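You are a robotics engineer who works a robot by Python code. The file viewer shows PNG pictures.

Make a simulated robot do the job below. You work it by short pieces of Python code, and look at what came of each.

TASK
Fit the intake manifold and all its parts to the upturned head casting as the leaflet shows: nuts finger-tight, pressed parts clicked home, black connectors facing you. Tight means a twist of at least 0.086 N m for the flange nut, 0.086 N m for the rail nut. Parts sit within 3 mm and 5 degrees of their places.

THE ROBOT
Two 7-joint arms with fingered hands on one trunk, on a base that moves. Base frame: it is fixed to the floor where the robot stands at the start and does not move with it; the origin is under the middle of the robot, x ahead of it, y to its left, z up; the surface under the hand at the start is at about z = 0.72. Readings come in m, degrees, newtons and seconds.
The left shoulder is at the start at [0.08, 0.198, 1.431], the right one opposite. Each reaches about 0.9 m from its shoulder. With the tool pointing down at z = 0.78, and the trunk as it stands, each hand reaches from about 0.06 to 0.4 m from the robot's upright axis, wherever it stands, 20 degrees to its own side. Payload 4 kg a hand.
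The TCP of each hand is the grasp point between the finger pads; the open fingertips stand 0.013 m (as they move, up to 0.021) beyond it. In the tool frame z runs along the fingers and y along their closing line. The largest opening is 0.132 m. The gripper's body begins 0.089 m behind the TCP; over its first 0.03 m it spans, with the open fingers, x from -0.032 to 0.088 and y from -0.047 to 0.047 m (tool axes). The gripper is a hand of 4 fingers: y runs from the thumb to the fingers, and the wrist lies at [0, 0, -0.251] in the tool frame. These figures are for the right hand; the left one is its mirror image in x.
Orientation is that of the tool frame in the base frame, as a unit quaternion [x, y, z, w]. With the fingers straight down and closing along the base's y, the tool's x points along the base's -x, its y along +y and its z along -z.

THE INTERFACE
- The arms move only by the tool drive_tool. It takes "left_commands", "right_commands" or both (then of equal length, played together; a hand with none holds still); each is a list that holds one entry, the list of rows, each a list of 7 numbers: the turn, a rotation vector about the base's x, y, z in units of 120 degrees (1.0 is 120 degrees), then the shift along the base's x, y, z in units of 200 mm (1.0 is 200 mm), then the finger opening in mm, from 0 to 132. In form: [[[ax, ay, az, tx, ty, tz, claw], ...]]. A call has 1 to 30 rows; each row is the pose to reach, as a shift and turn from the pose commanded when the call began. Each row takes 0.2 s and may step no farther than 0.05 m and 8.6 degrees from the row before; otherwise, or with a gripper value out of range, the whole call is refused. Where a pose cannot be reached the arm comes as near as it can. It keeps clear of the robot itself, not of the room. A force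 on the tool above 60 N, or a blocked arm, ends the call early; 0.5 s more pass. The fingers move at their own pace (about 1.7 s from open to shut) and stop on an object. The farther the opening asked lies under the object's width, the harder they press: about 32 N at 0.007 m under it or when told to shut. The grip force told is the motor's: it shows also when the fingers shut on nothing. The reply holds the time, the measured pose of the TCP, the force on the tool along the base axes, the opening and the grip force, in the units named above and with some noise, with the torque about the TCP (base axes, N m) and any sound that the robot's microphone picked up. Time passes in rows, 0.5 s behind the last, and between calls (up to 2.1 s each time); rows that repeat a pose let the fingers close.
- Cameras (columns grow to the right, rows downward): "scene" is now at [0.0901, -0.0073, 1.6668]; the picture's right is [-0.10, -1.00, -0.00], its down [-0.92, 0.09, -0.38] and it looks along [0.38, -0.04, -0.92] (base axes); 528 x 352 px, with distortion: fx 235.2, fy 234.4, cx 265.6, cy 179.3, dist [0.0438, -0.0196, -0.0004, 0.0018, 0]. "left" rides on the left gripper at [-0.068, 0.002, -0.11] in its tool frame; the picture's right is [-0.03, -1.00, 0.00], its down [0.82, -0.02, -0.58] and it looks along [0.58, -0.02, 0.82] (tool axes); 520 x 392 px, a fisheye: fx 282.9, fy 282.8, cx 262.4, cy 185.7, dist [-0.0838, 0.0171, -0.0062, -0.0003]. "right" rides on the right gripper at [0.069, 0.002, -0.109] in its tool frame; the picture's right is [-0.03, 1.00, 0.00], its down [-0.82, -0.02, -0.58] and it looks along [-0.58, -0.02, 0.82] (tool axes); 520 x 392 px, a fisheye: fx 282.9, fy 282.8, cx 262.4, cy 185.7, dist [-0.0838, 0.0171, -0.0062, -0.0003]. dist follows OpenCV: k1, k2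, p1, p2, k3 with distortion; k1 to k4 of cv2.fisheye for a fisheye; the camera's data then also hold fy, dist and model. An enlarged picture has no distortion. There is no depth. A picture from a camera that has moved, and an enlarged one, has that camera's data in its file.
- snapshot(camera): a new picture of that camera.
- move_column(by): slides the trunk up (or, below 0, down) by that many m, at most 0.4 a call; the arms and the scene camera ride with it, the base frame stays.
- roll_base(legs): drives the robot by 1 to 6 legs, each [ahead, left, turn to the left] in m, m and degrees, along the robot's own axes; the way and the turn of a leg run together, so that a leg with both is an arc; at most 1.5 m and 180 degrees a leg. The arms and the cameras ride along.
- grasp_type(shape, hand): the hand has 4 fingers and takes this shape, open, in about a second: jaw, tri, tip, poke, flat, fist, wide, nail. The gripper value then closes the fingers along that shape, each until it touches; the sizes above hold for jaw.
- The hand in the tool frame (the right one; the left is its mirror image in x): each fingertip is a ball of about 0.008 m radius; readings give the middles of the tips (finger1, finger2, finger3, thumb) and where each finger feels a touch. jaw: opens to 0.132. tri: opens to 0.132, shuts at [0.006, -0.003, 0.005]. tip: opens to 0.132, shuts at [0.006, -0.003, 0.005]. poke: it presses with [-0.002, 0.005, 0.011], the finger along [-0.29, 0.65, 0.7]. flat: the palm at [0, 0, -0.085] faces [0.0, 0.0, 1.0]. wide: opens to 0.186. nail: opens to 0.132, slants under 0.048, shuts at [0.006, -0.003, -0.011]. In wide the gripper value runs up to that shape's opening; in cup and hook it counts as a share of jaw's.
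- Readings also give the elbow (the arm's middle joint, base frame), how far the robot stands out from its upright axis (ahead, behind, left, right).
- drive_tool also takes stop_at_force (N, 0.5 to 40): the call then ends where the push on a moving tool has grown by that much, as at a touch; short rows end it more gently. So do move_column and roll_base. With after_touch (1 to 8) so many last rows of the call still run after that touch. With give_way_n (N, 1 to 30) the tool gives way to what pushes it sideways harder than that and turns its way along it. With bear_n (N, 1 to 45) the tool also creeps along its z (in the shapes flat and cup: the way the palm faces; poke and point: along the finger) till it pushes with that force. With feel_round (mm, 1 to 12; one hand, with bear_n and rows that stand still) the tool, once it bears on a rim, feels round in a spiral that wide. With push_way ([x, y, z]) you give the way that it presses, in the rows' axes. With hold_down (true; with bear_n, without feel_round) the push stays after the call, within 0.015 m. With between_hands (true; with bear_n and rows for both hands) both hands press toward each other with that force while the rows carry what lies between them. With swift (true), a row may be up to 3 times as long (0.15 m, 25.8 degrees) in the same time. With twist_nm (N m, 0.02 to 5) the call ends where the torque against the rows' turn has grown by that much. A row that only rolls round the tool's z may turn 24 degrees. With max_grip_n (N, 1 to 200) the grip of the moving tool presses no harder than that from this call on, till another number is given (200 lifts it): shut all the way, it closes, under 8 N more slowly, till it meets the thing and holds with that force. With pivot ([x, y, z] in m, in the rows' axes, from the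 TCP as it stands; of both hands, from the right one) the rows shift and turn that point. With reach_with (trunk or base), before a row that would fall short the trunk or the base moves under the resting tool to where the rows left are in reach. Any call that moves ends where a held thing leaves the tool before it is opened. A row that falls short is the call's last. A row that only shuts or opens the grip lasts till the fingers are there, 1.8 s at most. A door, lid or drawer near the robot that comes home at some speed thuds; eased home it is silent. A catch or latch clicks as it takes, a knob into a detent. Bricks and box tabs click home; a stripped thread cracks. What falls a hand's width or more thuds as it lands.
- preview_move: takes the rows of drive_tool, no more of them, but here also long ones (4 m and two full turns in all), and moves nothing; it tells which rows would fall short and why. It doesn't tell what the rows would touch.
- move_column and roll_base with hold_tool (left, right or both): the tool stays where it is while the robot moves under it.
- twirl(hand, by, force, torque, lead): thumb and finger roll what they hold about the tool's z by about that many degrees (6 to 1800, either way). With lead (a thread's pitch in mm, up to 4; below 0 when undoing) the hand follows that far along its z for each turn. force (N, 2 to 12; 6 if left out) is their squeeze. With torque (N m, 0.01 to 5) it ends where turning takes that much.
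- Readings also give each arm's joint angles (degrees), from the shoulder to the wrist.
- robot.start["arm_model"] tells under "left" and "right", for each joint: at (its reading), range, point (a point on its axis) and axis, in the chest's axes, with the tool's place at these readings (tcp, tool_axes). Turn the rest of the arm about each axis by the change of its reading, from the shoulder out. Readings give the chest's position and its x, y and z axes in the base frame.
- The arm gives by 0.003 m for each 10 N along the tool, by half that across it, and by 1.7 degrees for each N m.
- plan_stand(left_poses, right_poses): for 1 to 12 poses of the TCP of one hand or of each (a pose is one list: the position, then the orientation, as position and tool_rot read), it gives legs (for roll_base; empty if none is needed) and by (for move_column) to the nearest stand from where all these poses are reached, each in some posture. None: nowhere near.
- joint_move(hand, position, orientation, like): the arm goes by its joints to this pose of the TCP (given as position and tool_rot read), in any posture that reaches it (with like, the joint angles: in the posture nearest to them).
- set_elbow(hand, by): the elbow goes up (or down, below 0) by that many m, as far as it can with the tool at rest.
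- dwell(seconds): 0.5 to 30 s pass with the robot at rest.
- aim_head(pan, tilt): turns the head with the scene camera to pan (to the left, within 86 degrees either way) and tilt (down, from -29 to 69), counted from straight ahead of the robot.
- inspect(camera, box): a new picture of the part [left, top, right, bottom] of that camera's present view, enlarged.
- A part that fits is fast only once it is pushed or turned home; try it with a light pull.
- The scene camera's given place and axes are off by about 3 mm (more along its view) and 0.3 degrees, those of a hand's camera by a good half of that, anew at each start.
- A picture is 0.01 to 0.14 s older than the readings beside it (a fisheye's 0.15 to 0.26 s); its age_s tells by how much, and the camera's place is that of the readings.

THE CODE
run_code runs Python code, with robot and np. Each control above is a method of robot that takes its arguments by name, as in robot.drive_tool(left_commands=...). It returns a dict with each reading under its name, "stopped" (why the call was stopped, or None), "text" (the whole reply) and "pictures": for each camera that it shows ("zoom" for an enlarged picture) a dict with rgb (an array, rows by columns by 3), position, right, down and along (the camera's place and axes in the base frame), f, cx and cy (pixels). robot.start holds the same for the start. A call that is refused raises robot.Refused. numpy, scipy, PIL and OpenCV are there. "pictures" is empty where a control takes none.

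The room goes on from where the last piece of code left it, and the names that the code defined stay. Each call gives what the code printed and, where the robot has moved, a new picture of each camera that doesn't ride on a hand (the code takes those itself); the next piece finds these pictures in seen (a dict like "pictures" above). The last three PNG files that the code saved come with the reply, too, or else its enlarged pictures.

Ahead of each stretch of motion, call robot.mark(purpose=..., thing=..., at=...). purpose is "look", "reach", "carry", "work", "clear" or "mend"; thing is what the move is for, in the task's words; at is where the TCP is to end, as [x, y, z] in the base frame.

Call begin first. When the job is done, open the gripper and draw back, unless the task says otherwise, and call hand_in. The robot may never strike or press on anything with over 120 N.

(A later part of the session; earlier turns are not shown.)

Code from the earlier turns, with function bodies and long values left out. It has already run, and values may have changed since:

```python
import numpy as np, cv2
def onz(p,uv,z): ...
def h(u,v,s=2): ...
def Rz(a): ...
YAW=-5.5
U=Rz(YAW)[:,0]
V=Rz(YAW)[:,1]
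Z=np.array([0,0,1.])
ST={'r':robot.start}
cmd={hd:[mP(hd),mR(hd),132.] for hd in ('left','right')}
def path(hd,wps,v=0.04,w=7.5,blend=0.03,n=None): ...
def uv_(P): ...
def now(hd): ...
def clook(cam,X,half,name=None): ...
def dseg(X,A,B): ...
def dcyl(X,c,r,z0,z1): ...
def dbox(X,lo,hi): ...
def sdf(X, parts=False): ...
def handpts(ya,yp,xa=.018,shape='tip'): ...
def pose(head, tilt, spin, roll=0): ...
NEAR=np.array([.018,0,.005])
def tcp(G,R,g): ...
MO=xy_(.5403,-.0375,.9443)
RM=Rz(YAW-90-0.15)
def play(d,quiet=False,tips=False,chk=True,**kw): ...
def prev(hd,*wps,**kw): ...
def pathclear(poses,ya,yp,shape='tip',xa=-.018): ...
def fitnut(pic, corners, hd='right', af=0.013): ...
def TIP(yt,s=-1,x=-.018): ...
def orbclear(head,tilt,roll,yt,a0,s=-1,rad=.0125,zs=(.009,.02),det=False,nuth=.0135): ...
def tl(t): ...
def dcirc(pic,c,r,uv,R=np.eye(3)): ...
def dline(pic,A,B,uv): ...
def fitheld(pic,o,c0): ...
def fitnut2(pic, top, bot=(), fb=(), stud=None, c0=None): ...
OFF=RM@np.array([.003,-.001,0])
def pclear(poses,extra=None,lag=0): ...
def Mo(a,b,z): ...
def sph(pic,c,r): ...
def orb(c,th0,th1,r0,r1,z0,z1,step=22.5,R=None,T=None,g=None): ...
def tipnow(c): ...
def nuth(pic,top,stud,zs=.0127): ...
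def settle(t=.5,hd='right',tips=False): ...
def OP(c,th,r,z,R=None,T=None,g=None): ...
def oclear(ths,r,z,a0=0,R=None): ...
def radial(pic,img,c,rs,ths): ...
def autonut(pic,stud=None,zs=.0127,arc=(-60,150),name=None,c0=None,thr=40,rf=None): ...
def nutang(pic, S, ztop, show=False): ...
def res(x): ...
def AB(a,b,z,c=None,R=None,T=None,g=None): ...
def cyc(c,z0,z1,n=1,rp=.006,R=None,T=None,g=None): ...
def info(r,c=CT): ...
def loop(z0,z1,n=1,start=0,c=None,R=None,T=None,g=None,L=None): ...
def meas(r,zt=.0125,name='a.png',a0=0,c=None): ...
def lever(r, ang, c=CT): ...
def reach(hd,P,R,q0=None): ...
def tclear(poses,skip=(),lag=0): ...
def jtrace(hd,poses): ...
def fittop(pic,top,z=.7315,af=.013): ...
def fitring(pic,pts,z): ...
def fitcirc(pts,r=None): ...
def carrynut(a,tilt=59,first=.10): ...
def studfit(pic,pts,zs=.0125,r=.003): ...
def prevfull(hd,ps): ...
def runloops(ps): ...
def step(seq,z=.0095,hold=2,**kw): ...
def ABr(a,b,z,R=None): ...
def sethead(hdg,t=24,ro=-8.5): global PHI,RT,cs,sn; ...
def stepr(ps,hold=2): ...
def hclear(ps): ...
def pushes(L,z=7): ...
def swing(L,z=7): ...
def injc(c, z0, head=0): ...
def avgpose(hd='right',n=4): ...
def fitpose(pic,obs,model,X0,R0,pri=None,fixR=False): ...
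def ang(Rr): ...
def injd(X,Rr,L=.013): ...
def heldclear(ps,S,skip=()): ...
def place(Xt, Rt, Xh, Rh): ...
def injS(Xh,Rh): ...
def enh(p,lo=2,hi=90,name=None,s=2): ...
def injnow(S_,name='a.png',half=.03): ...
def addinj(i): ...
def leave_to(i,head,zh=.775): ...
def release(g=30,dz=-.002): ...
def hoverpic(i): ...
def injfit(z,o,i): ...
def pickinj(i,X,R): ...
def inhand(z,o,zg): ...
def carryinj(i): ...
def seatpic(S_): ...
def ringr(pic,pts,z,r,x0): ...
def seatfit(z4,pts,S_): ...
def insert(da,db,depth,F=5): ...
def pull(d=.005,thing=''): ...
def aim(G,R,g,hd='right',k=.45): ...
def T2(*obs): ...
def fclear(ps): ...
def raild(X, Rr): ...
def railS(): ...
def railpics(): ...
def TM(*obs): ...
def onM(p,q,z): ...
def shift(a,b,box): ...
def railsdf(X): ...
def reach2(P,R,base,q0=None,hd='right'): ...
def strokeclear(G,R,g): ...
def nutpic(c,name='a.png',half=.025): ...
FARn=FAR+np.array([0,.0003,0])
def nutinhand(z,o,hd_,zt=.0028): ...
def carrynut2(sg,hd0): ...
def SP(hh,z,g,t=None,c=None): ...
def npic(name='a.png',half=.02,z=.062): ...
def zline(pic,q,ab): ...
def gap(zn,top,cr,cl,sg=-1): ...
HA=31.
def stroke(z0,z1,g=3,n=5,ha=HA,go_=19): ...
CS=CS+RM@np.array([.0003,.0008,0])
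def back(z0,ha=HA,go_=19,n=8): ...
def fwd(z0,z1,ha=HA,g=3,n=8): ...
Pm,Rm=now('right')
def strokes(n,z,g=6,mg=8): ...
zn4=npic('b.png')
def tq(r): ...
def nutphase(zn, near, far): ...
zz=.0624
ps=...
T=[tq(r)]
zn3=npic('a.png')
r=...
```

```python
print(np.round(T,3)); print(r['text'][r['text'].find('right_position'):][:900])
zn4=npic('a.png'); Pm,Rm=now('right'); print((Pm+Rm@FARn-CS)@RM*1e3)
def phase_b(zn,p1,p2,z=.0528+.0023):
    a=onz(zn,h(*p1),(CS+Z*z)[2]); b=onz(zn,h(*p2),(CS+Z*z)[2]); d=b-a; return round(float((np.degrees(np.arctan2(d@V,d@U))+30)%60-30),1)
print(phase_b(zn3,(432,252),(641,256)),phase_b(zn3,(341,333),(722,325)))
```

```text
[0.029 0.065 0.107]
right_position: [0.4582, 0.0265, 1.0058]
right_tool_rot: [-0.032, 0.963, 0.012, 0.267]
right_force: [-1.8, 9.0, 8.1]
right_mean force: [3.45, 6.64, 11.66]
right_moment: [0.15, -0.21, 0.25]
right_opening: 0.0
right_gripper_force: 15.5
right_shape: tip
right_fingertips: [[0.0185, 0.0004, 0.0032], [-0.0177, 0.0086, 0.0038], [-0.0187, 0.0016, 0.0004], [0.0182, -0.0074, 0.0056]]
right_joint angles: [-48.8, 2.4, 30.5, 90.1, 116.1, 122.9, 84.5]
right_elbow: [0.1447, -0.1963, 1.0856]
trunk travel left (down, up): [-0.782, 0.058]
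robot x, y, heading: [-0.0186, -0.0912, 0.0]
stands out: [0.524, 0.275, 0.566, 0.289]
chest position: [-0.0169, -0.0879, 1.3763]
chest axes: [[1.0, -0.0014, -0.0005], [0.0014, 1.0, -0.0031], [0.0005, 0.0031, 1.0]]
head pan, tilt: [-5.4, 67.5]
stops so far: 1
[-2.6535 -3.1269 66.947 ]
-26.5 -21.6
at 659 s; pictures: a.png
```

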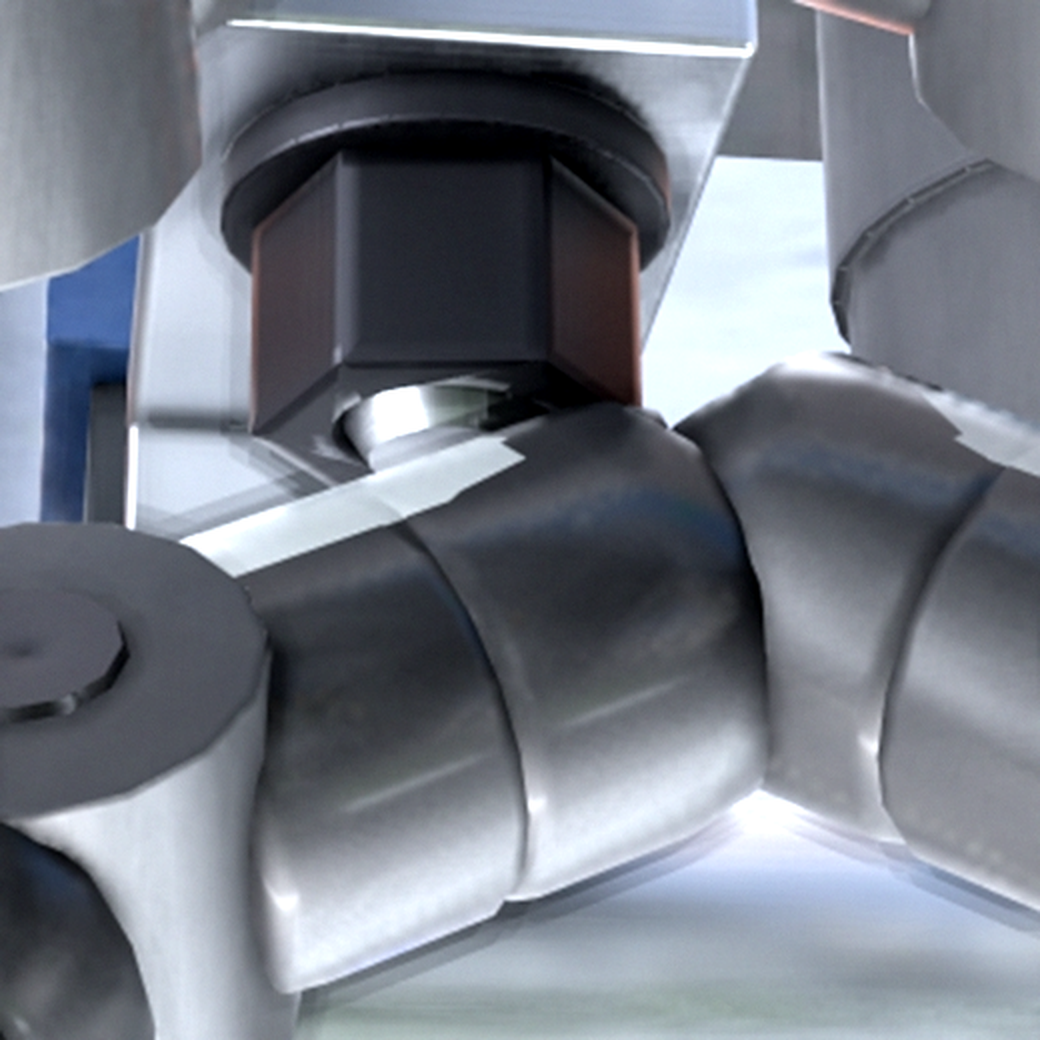

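```python
robot.mark(purpose='mend',thing='first rail nut',at=SP(9,.073,20)[0].tolist())
r=play({'right':[SP(9,.070,2),SP(9,.074,8),SP(9,.074,20),SP(9,.074,20)]},tips=True)
zn4=npic('a.png'); Pm,Rm=now('right'); print((Pm+Rm@FARn-CS)@RM*1e3)
```

```text
R t659.9 [0.4605 0.0218 1.0125] uv [0.4563 0.0659] yaw 3.7 tilt [28.7  1.6] F [-0.5, 0.6, 0.3] M [-0.01, -0.03, -0.01] op 0.0206 gf 0.1
   tips [[0.0187, 0.018, 0.0047], [-0.0173, 0.0185, 0.0054], [-0.0178, -0.0175, 0.0051], [0.0192, -0.0181, 0.0048]]
   | right_mean force: [0.47, 0.29, -0.16] | stops so far: 1
[-1.8813 -1.0448 72.8935]
at 660 s; pictures: scene, a.png
```

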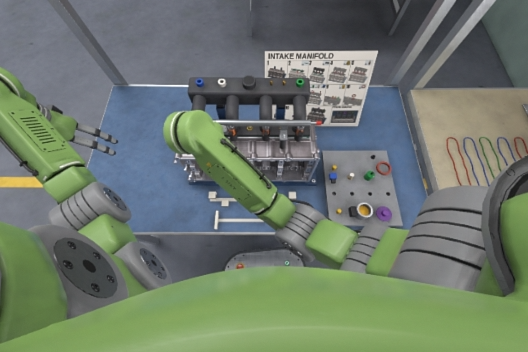

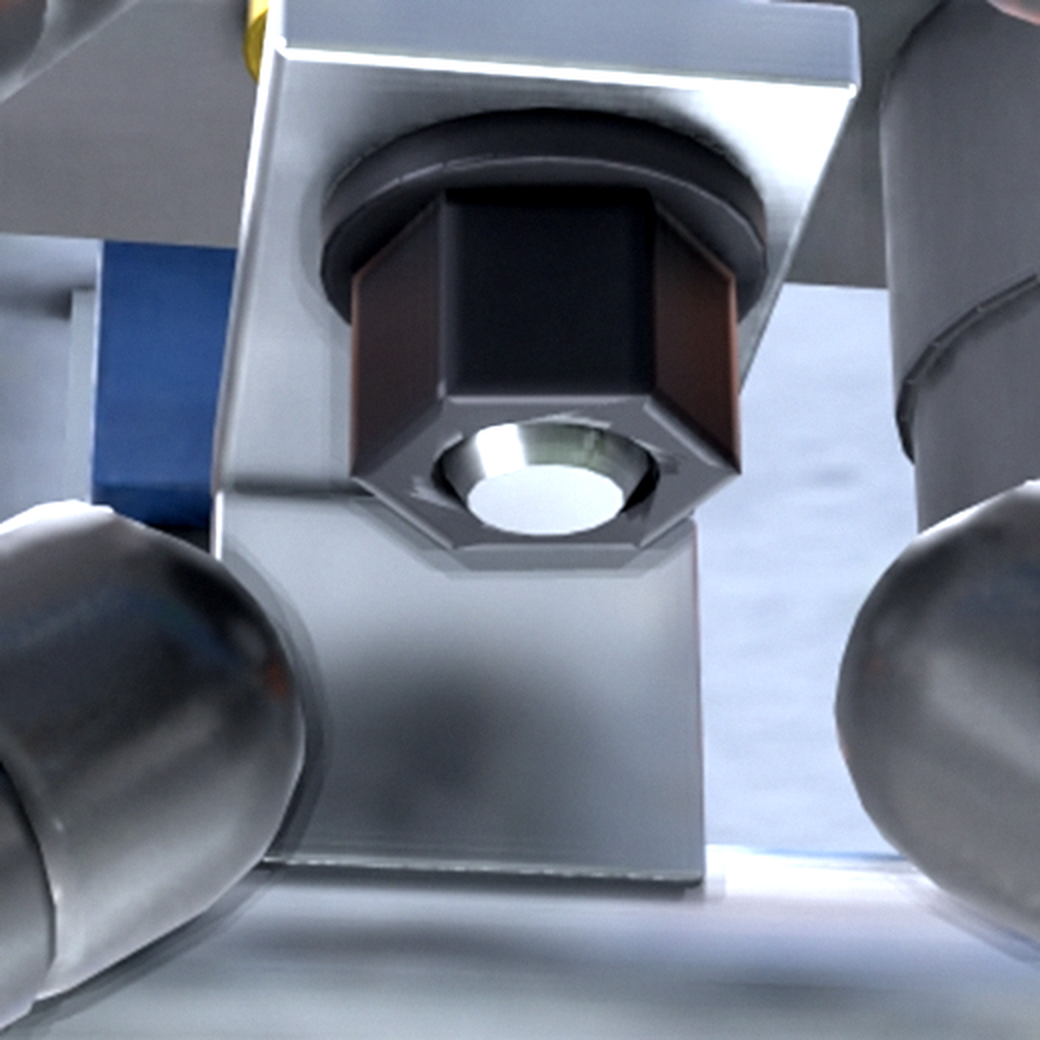

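```python
def phase_t(zn,p1,p2,z=.0636):
    a=onz(zn,h(*p1),(CS+Z*z)[2]); b=onz(zn,h(*p2),(CS+Z*z)[2]); d=b-a; return round(float((np.degrees(np.arctan2(d@V,d@U))+30)%60-30),1)
print('phase',phase_t(zn4,(352,472),(740,472)),phase_t(zn4,(446,397),(640,547)),phase_t(zn4,(646,396),(454,547)))
robot.mark(purpose='work',thing='first rail nut',at=SP(10,.063,0)[0].tolist())
ps=[SP(16,.069,19),SP(23,.065,19),SP(29,.0630,18),SP(29.2,.0628,6),SP(29,.0626,6),SP(28.8,.060,6),SP(28.6,.058,6),SP(28.6,.058,6)]
r=play({'right':ps},tips=True,max_grip_n=20)
zn3=npic('a.png'); Pm,Rm=now('right'); print((Pm+Rm@FARn-CS)@RM*1e3,tq(r))
```

```text
phase -22.9 -21.8 -22.6
R t662.0 [0.4655 0.0147 1.0081] uv [0.4619 0.0592] yaw 23.1 tilt [27.6 11.6] F [9.6, 5.3, 17.4] M [0.27, -0.57, -0.12] op 0.0065 gf 0.1
   tips [[0.0183, 0.0033, 0.002], [-0.0179, 0.0088, 0.0026], [-0.0182, -0.0046, 0.0019], [0.019, -0.0078, 0.0039]]
   | stops so far: 1
[-0.962   2.3544 68.8998] -0.1303889380941965
at 662 s; pictures: scene, a.png
```

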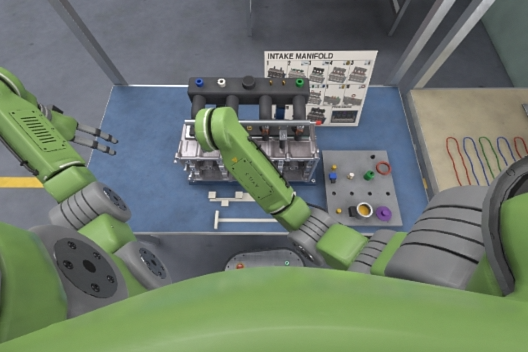

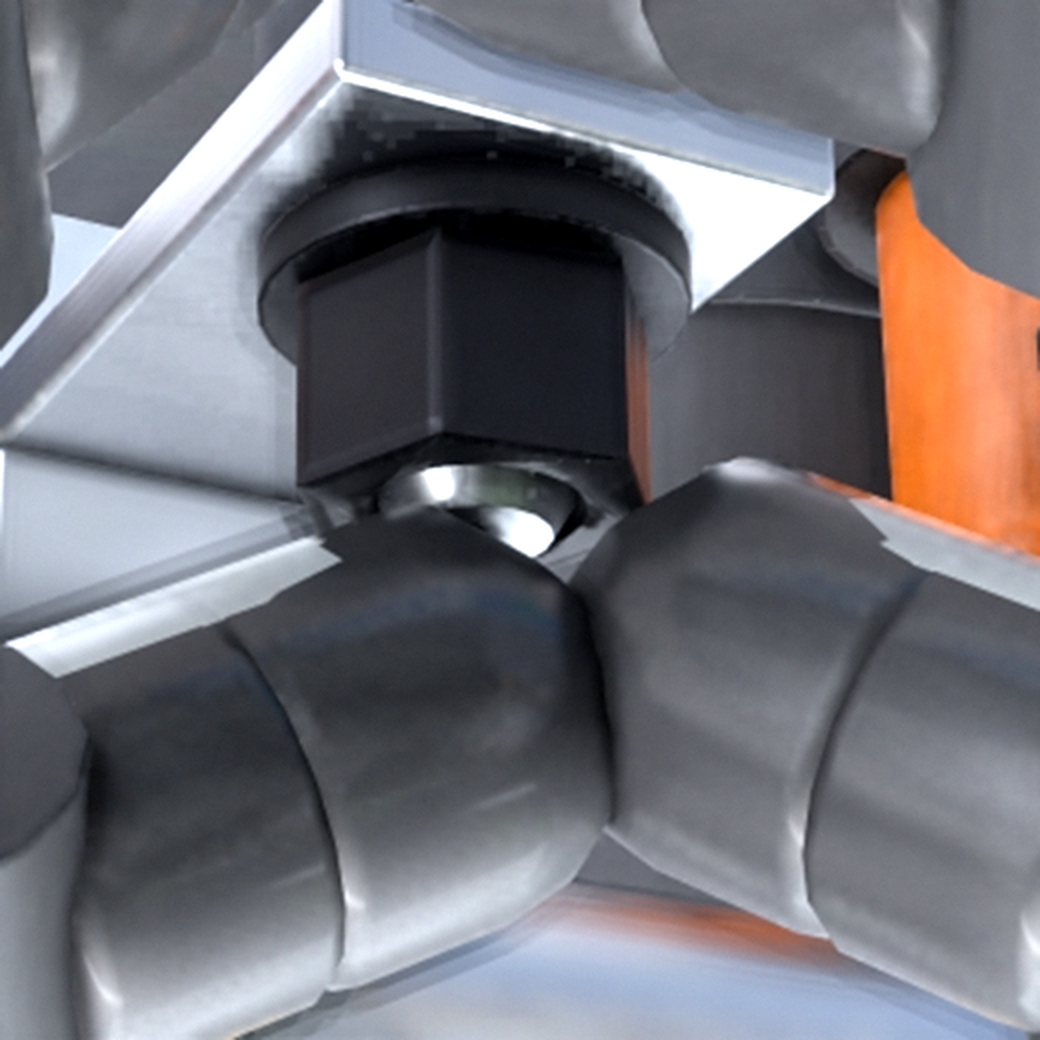

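```python
robot.mark(purpose='mend',thing='first rail nut',at=SP(28,.062,20)[0].tolist())
ps=[SP(28,.066,6),SP(28,.072,8),SP(28,.072,20),SP(28,.067,20),SP(28,.0622,19),SP(28,.0622,19),SP(28,.0622,19)]
r=play({'right':ps},tips=True,max_grip_n=8)
zn3=npic('a.png'); Pm,Rm=now('right'); print((Pm+Rm@FARn-CS)@RM*1e3,tq(r))
```

```text
R t663.9 [0.4617 0.0159 1.0014] uv [0.458  0.0601] yaw 22.6 tilt [26.7 10.9] F [0.1, 0.0, -0.1] M [-0.01, -0.05, -0.02] op 0.0183 gf 0.1
   tips [[0.018, 0.0179, 0.0043], [-0.0178, 0.0171, 0.0041], [-0.0183, -0.0179, 0.0057], [0.0193, -0.017, 0.0051]]
   | right_mean force: [0.04, -0.17, 0.2] | stops so far: 1
[-1.6977 -1.3882 61.7899] -0.016761619168450603
at 664 s; pictures: scene, a.png
```

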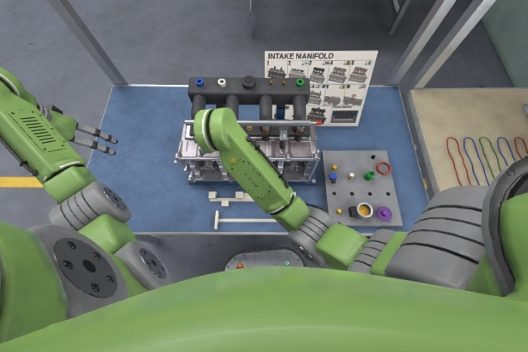

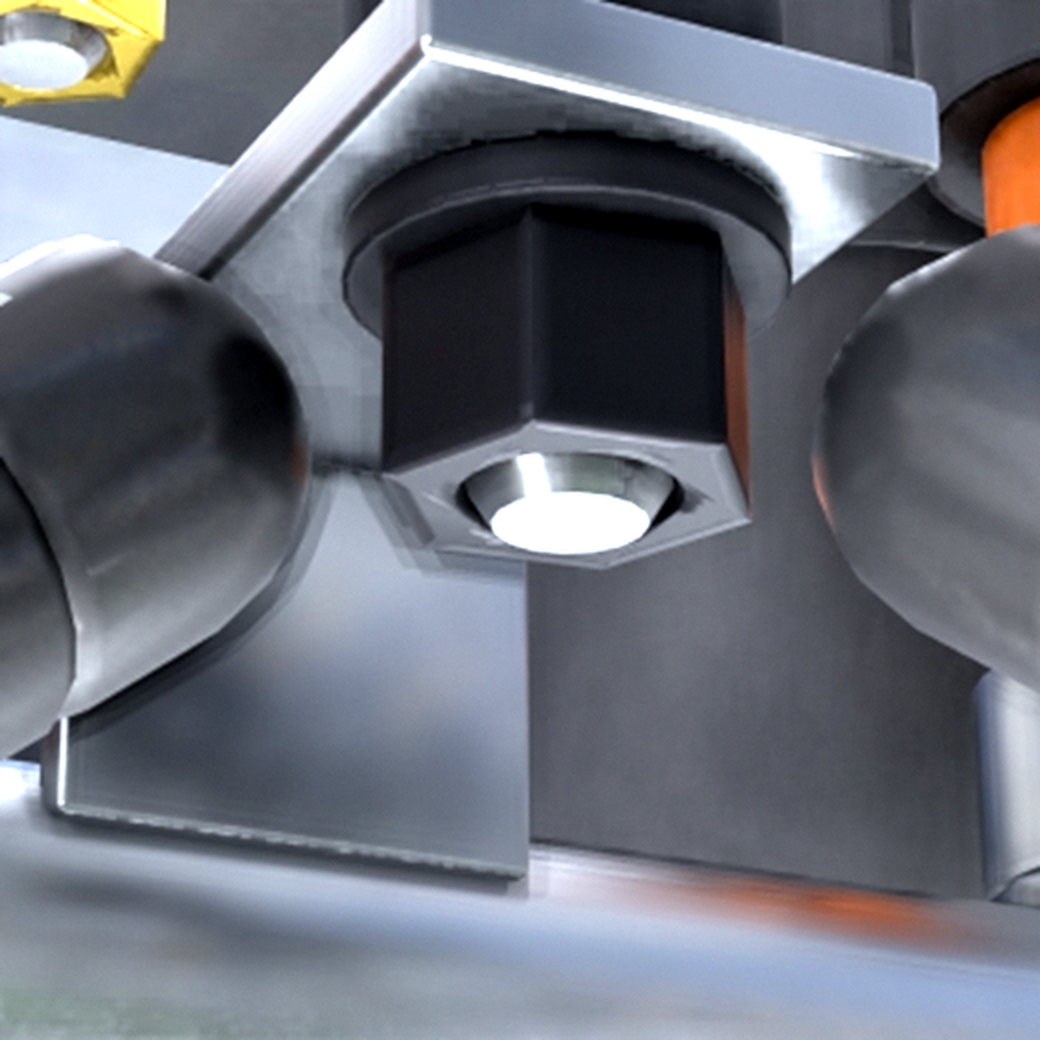

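```python
print('phase',phase_t(zn3,(530,421),(607,568)),phase_t(zn3,(385,474),(750,518)))
CS0=CS.copy(); CS=CS0+RM@np.array([.0005,.001,0])
ps=[SP(28,.0626,16),SP(28.1,.0626,6),SP(28,.0626,5),SP(27.9,.0626,5),SP(28,.061,5),SP(28,.0595,5),SP(28,.0595,5),SP(28,.0595,5)]
r=play({'right':ps},tips=True,max_grip_n=8)
zn3=npic('a.png'); Pm,Rm=now('right'); print((Pm+Rm@FARn-CS)@RM*1e3,tq(r))
```

```text
phase -21.6 -21.5
R t665.6 [0.4637 0.0138 1.0023] uv [0.4602 0.0581] yaw 22.5 tilt [27.1 10.9] F [-0.2, -1.7, 5.4] M [0.01, -0.16, -0.01] op 0.0123 gf 4.8
   tips [[0.0187, 0.0067, 0.0017], [-0.0179, 0.0149, 0.0049], [-0.0182, -0.0144, 0.0041], [0.0188, -0.0104, 0.0034]]
   | right_mean force: [-0.11, -0.87, 5.46] | right_touch: [-, [-0.018, 0.0096, 0.0072], [-0.0144, -0.0117, 0.0151], -] | stops so far: 1
[-0.2329 -0.1412 62.8683] 0.0037227638618068815
at 667 s; pictures: scene, a.png
```

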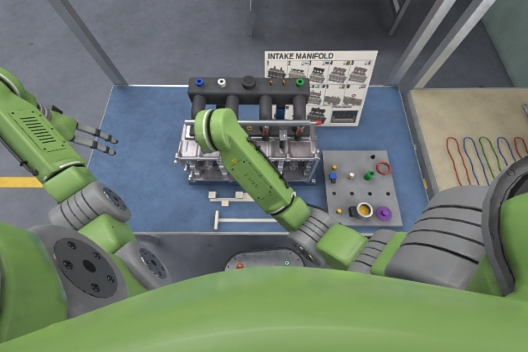

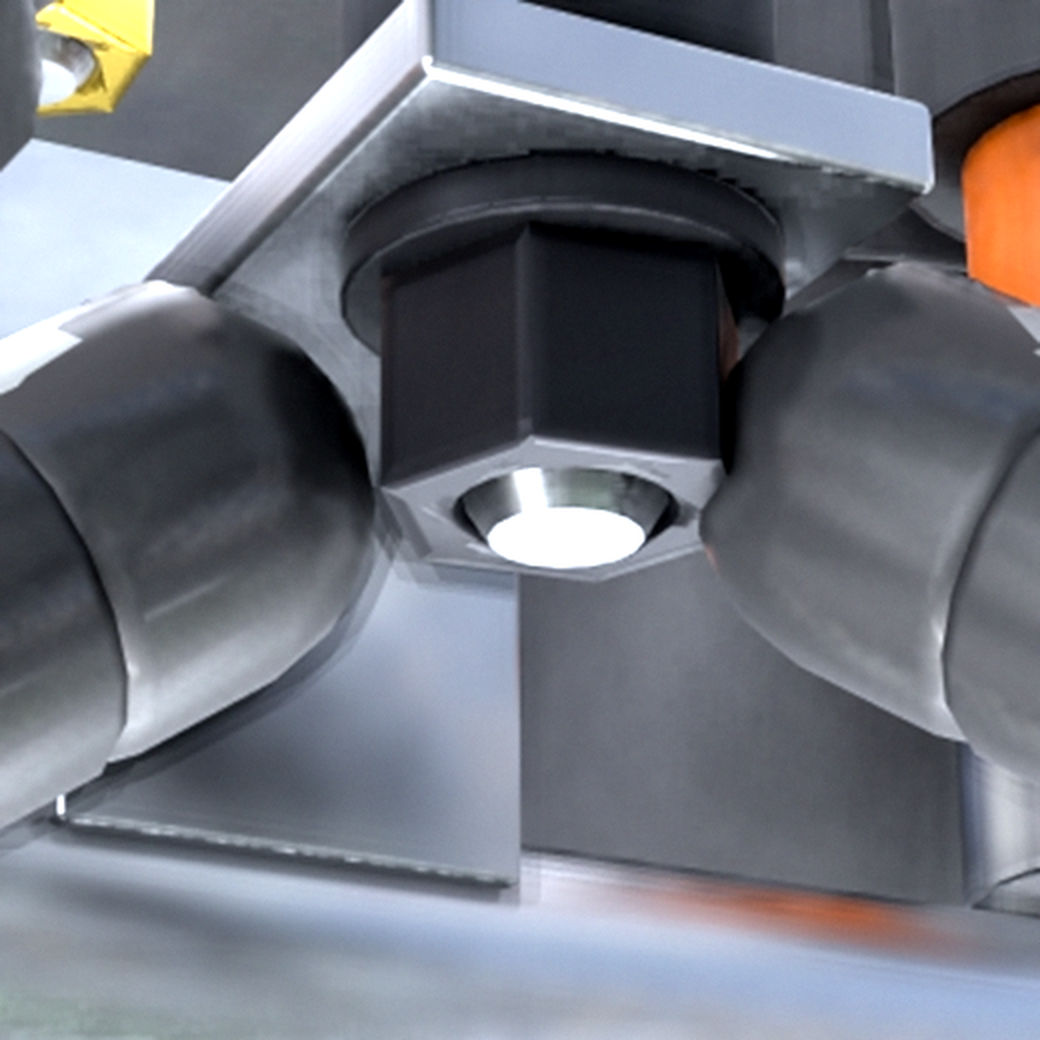

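```python
NEARn=NEAR+np.array([0,.0003,0])
def handpts2(g):
    yt=g/2000+.008; H=handpts(yt,yt,-.018); N=[(x+dx,s*(yt-.001),.0155,.0007) for x in (.018,-.018) for dx in (-.004,.004) for s in (1,-1)]
    return np.vstack([H,N])
def clr(P,R,g,c):
    H=handpts2(g); W=(H[:,:3]@R.T+P-OFF-MO)@RM; o=sdf(W,True); o.pop('rail'); Y=W.copy(); Y[:,0]=np.abs(Y[:,0])
    o['tube']=dseg(W,np.array([-.18,-.0355,.0765]),np.array([.215,-.0355,.0765]))-.0096; o['leg']=dbox(Y,(.096,-.046,.05),(.1185,-.043,.076)); o['tab']=dbox(Y,(.0965,-.0765,.0493),(.1195,-.044,.0528))
    o['post']=dcyl(Y,(.1078,-.0655),.008,-.01,.0493)
    d={k:round(float((v-H[:,3]).min())*1e3,1) for k,v in o.items()}; return sorted(d.items(),key=lambda kv:kv[1])[:3]
qn=np.array(ST['r']['right_joint angles'])
for sg in (-1,1):
    c=Mo(sg*.1078,-.0652,.0615)
    for t,g in ((72,NEARn),(55,FARn)):
        q=qn.copy()
        for hh in (28,10,-10,-28):
            R=pose(hh,t,0); P=tcp(c,R,g); q,e=reach('right',P,R,q); print(sg,t,hh,q,e,clr(P,R,17,c),clr(P,R,4,c)[:2])
```

```text
-1 72 28 [-48. -17.  19. 105. 130.  50. 114.] 0.0 [('tab', 1.0), ('leg', 1.2), ('tube', 2.8)] [('tab', 0.7), ('tube', 4.2)]
-1 72 10 [-58.  -8.  17.  97. 100.  75. 129.] 0.0 [('tab', 1.7), ('tube', 3.9), ('leg', 5.0)] [('tab', 0.7), ('post', 4.3)]
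-1 72 -10 [-63.   7.  14.  83.  79. 101. 132.] 0.0 [('tab', 1.7), ('tube', 4.0), ('leg', 5.3)] [('tab', 0.7), ('post', 4.3)]
-1 72 -28 [-64.  22.  10.  65.  65. 123. 132.] 0.0 [('tab', 1.0), ('leg', 1.5), ('tube', 2.9)] [('tab', 0.7), ('post', 4.3)]
-1 55 28 [-47. -17.  27. 102. 138.  72.  95.] 0.0 [('tab', -1.0), ('leg', 1.4), ('post', 6.6)] [('tab', -1.3), ('post', 3.3)]
-1 55 10 [-56.  -8.  24.  96. 112.  89. 113.] 0.0 [('tab', 1.7), ('leg', 5.3), ('post', 6.7)] [('tab', -1.3), ('post', 3.4)]
-1 55 -10 [-61.   4.  22.  82.  92. 110. 122.] 0.0 [('tab', 1.5), ('leg', 5.6), ('post', 6.7)] [('tab', -1.3), ('post', 3.4)]
-1 55 -28 [-62.  19.  19.  65.  79. 127. 127.] 0.0 [('tab', -1.3), ('leg', 1.8), ('post', 6.8)] [('tab', -1.3), ('post', 3.5)]
1 72 28 [-18. -24. -12. 140. 163.  38.  85.] 32.0 [('tab', 1.0), ('leg', 1.2), ('tube', 2.8)] [('tab', 0.7), ('tube', 4.2)]
1 72 10 [-26. -22. -12. 139. 135.  45. 113.] 0.0 [('tab', 1.9), ('tube', 3.9), ('leg', 5.4)] [('tab', 0.7), ('post', 4.3)]
1 72 -10 [-44. -13. -11. 132.  95.  81. 129.] 0.0 [('tab', 1.9), ('tube', 4.0), ('leg', 5.0)] [('tab', 0.7), ('post', 4.3)]
1 72 -28 [-49.  -1. -10. 120.  75. 108. 125.] 0.0 [('tab', 1.0), ('leg', 1.5), ('tube', 2.9)] [('tab', 0.7), ('post', 4.3)]
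1 55 28 [-12. -16. -12. 144. 163.  74.  61.] 20.8 [('tab', -1.3), ('leg', 1.4), ('post', 6.6)] [('tab', -1.3), ('post', 3.3)]
1 55 10 [-24. -17. -12. 143. 142.  72.  91.] 0.0 [('tab', 1.9), ('leg', 5.7), ('post', 6.7)] [('tab', -1.3), ('post', 3.4)]
1 55 -10 [-40.  -9. -11. 136. 108.  96. 110.] 0.0 [('tab', 1.9), ('leg', 5.3), ('post', 6.7)] [('tab', -1.3), ('post', 3.4)]
1 55 -28 [-46.   2. -11. 125.  86. 119. 112.] 0.0 [('tab', -1.3), ('leg', 1.8), ('post', 6.8)] [('tab', -1.3), ('post', 3.5)]
at 667 s; pictures: none, as the robot has not moved
```

```python
def LP(hh,z,g,t=72,fw=.001,c=None):
    R=pose(hh,t,0); d=Rz(YAW+hh)[:,0]; return (tcp((CS if c is None else c)+Z*z+d*fw,R,NEARn),R,g)
CS=CS0+RM@np.array([.0003,.0007,0])
first=[SP(28,.063,12),SP(28,.067,20)]
keep=cmd['right']; cmd['right']=list(first[-1])
ps=first+path('right',[LP(26,.068,20,t=48,fw=-.028),LP(25,.066,20,t=66,fw=-.012),LP(24,.0622,19)],v=.012,w=7,blend=.004); cmd['right']=keep
ps+=[ps[-1]]*2
for p_ in ps: print(clr(*p_,CS)[:2],end=' ')
print(); print(prevfull('right',ps+[LP(hh,.0615,0) for hh in (18,10,2,-5,-12)])[:200])
```

```text
[('tab', -1.0), ('leg', 3.0)] [('leg', 1.2), ('tube', 2.1)] [('leg', 1.4), ('tube', 3.0)] [('leg', 2.4), ('tube', 3.1)] [('tube', 7.9), ('leg', 10.5)] [('tube', 9.5), ('tab', 10.9)] [('tab', 5.9), ('tube', 8.4)] [('tab', 4.4), ('tube', 7.5)] [('tab', 2.8), ('leg', 2.9)] [('leg', -1.0), ('tab', 1.7)] [('leg', -1.0), ('tab', 1.7)] [('leg', -1.0), ('tab', 1.7)] 
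every row is in reach
right fingertips at the last pose, as now bent (base frame): [[0.48, 0.03, 1.006], [0.496, 0.033, 1.039], [0.487, 0.006, 1.039], [0.476, 0.014, 1.004]]
at 669 s; pictures: scene
```

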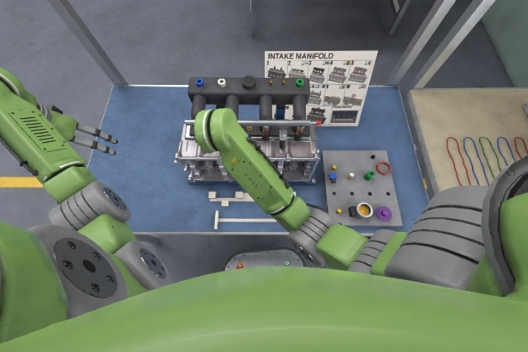

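```python
keep=cmd['right']; cmd['right']=list(first[-1])
ps=first+path('right',[LP(26,.068,20,t=48,fw=-.028),LP(25,.066,19,t=66,fw=-.013),LP(23,.0622,17.5,fw=0)],v=.012,w=7,blend=.004); cmd['right']=keep
ps+=[ps[-1]]*2
robot.mark(purpose='work',thing='first rail nut',at=ps[-1][0].tolist())
r=play({'right':ps},tips=True)
zn3=npic('a.png',half=.024); Pm,Rm=now('right'); print((Pm+Rm@NEARn-CS)@RM*1e3,tq(r),r['right_joint angles'])
zsL=clook('scene',CS+Z*.06,.05,'b.png')
```

```text
R t671.8 [0.4789 0.0205 1.0252] uv [0.4748 0.0663] yaw 17.4 tilt [52.1 16.2] F [0.1, -0.4, 0.5] M [0.0, 0.02, 0.0] op 0.0183 gf 0.0
   tips [[0.0174, 0.0169, 0.005], [-0.0176, 0.018, 0.0054], [-0.0176, -0.0167, 0.0045], [0.0182, -0.0172, 0.0052]]
   | right_mean force: [0.47, -0.2, 0.41] | stops so far: 1
[ 0.6856 -1.8806 62.2788] 0.00043706432381625037 [-52.2, -11.9, 12.4, 107.2, 119.0, 57.6, 120.0]
at 672 s; pictures: scene, a.png, b.png
```

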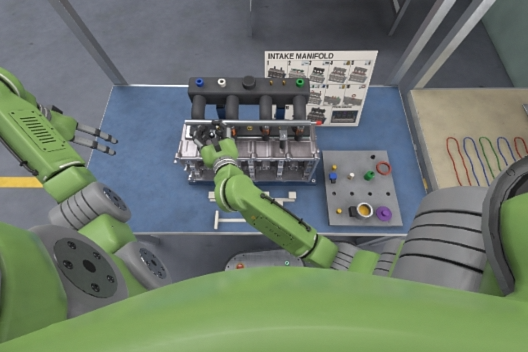

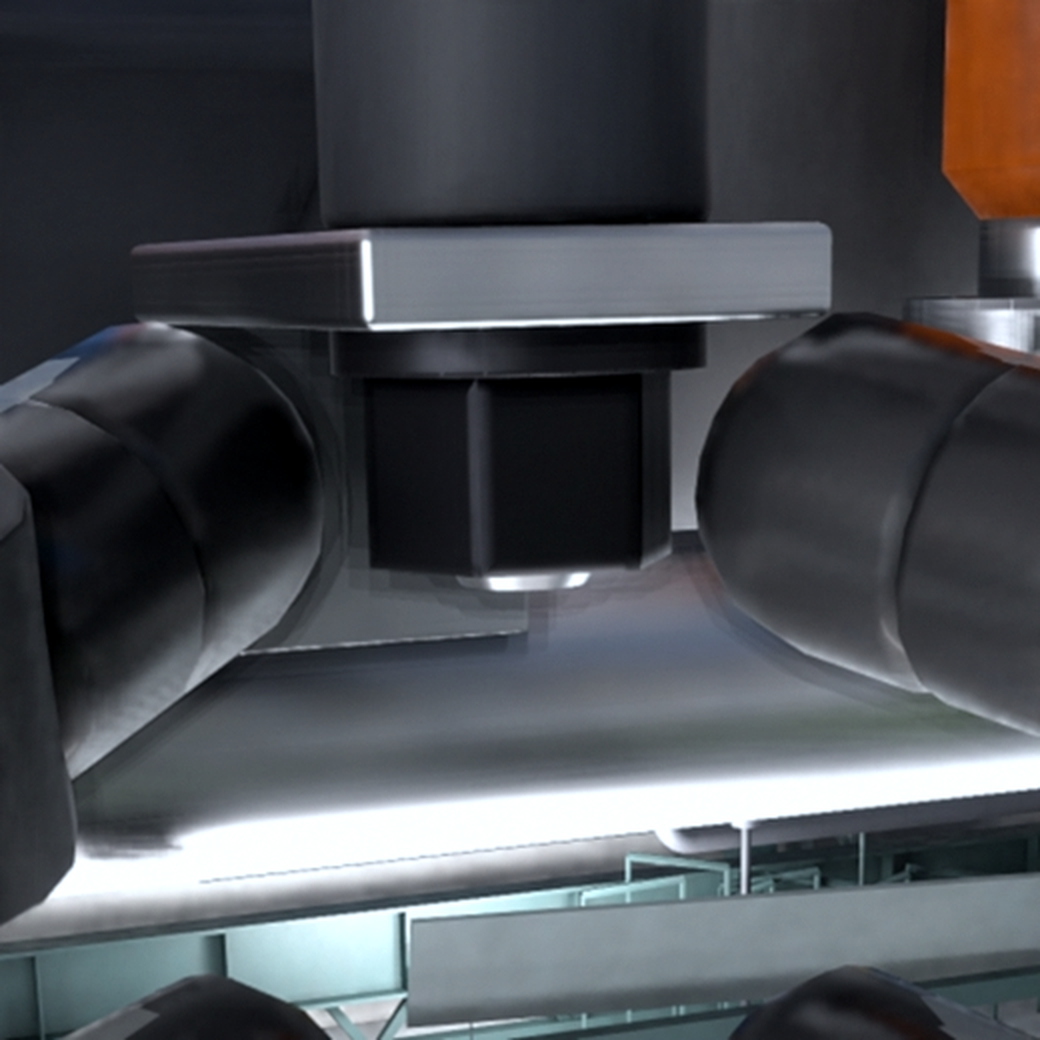

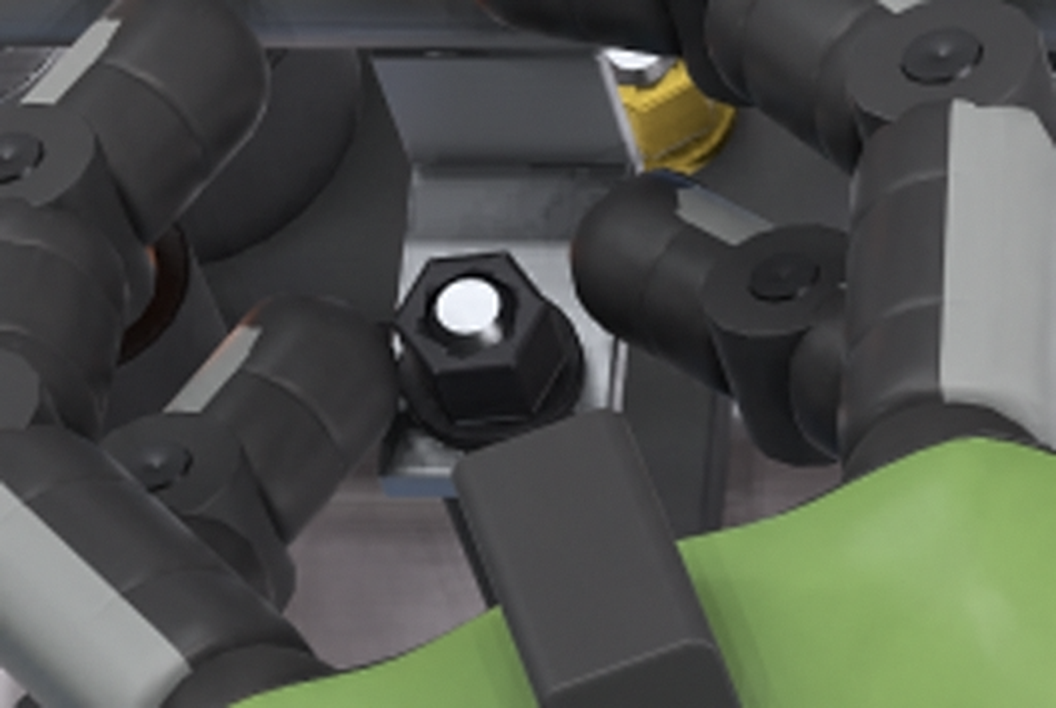

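```python
def phs(z,L): return [phase_t(z,a,b) for a,b in zip(L[:3],L[3:])]
print(phs(zsL,[(505,252),(430,260),(394,318),(436,365),(513,361),(549,300)]))
def tqs(r,n=2):
    T=[tq(r)]
    for k in range(n): r=robot.dwell(seconds=.5); ST['r']=r; T.append(tq(r))
    Pm,Rm=now('right'); print('torque',np.round(T,3),'F',r['right_mean force'],'at',np.round((Pm+Rm@NEARn-CS)@RM*1e3,1),r.get('right_touch'))
def pair():
    a=npic('a.png',half=.024); b=clook('scene',CS+Z*.06,.03,'b.png'); return a,b
ps=[LP(23,.0614,12,fw=.0005),LP(22.8,.0612,5,fw=.001),LP(22.6,.061,0,fw=.0015),LP(22.4,.061,0,fw=.0015),LP(19,.061,0,fw=.0015)]+[LP(15,.061,0,fw=.0015)]*3
r=play({'right':ps},tips=True,max_grip_n=16); tqs(r,1)
zn3,zsL=pair()
```

```text
[-23.6, -21.9, -22.2]
R t674.3 [0.4815 0.0228 1.0235] uv [0.4772 0.0688] yaw 9.7 tilt [53.7  9.2] F [2.1, 2.4, 0.4] M [0.07, -0.03, 0.07] op 0.0115 gf 16.0
   tips [[0.0178, 0.013, 0.0031], [-0.0173, 0.0061, 0.0022], [-0.0172, -0.0036, 0.0007], [0.0183, -0.0109, 0.0038]]
   | right_mean force: [1.07, 1.83, 0.48] | right_touch: [[0.0191, 0.008, 0.0029], -, -, [0.0192, -0.0076, 0.0022]] | stops so far: 1
torque [0.071 0.022] F [1.54, 2.85, 0.18] at [-1.9  0.6 60.6] [[0.0194, 0.0082, 0.0033], None, None, [0.0191, -0.0067, 0.0019]]
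at 675 s; pictures: scene, a.png, b.png
```

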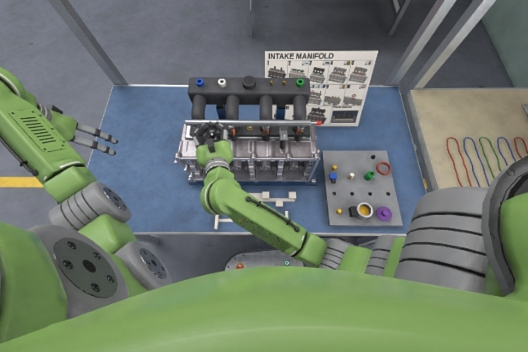

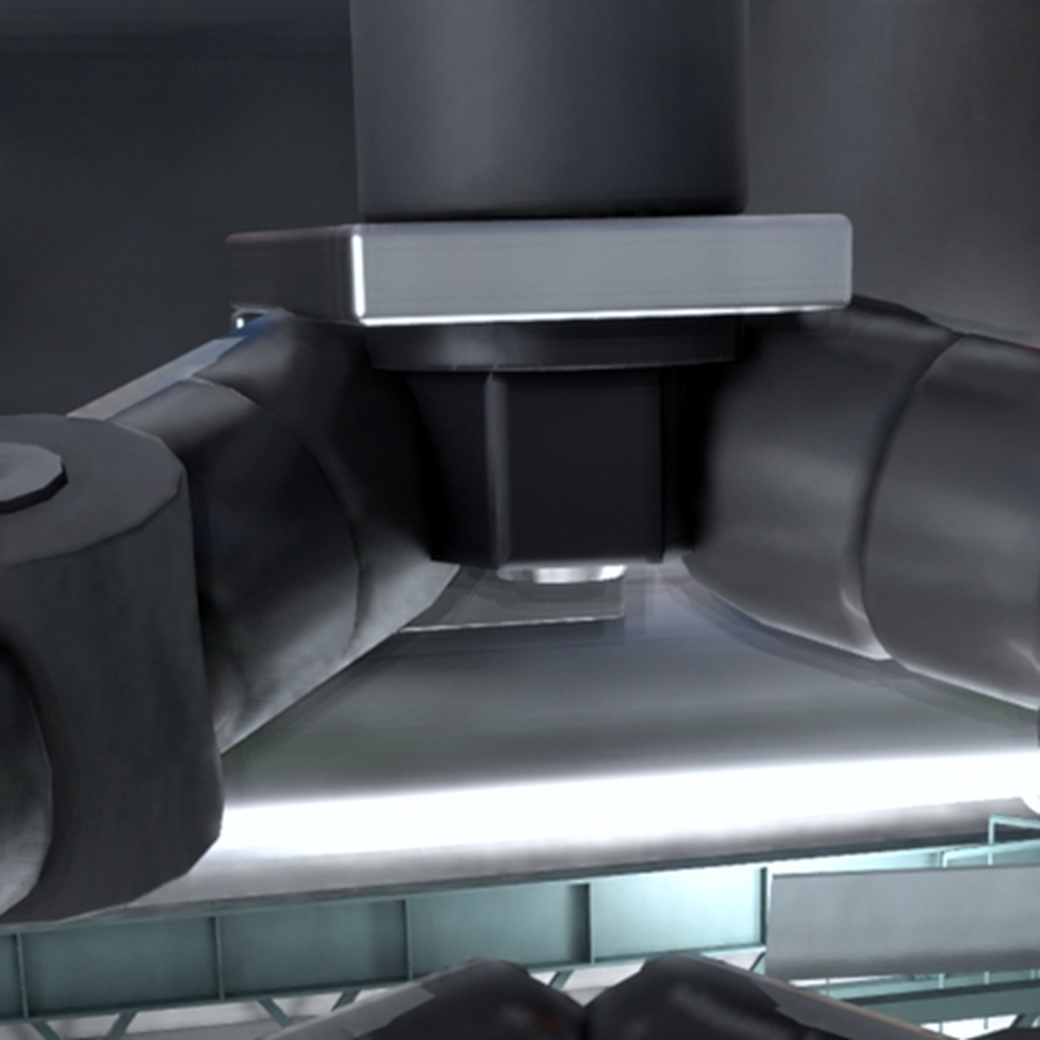

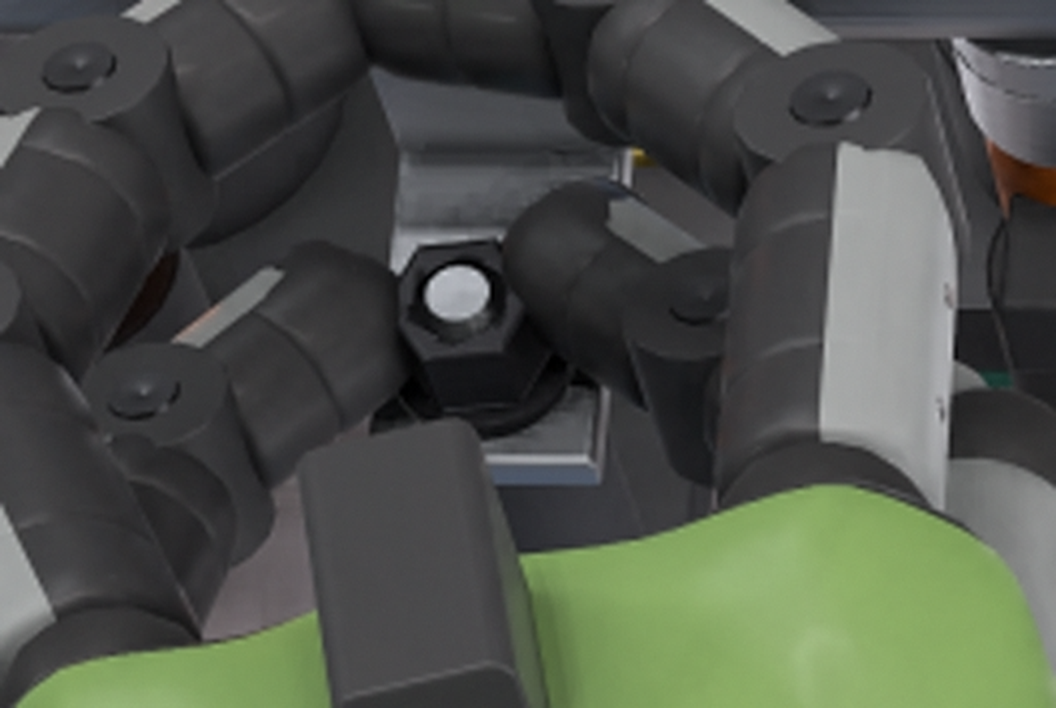

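```python
print(phs(zsL,[(497,239),(418,247),(397,312),(421,360),(503,354),(524,300)]))
CS=CS+RM@np.array([-.0003,.0003,0])
ps=[LP(15,.0612,15,fw=0),LP(20,.0614,16,fw=0),LP(26,.0614,16,fw=-.0005),LP(26,.0614,16,fw=-.0005)]
r=play({'right':ps},quiet=True); print(r['right_force'],r.get('right_touch'),tq(r))
ps=[LP(25.8,.0612,5,fw=.0005),LP(25.5,.061,0,fw=.0012)]+[LP(hh,.061,0,fw=.0015) for hh in (23,18,13,8,3,-2)]
r=play({'right':ps},tips=True,max_grip_n=24,twist_nm=.14); tqs(r,1)
zn3,zsL=pair()
```

```text
[-24.4, -22.7, -23.6]
[0.9, 0.9, 0.7] [[0.0179, 0.0079, 0.0062], None, None, None] -0.03081436487349277
R t678.0 [0.4834 0.0194 1.0338] uv [0.4794 0.0656] yaw 3.4 tilt [54.6  3.3] F [4.5, -2.0, 5.2] M [-0.07, -0.16, 0.02] op 0.0061 gf 23.8
   tips [[0.0183, -0.001, -0.0029], [-0.0181, -0.0012, 0.0], [-0.0179, -0.0068, 0.0049], [0.0184, -0.0079, 0.0024]]
   | stops so far: 1 | stopped in row 7 (right hand): the torque grew by the amount asked; the commanded pose is now the measured one
torque [0.046 0.063] F [-1.94, -2.58, 5.78] at [ 2.9  0.1 72.4] None
at 679 s; pictures: scene, a.png, b.png
```

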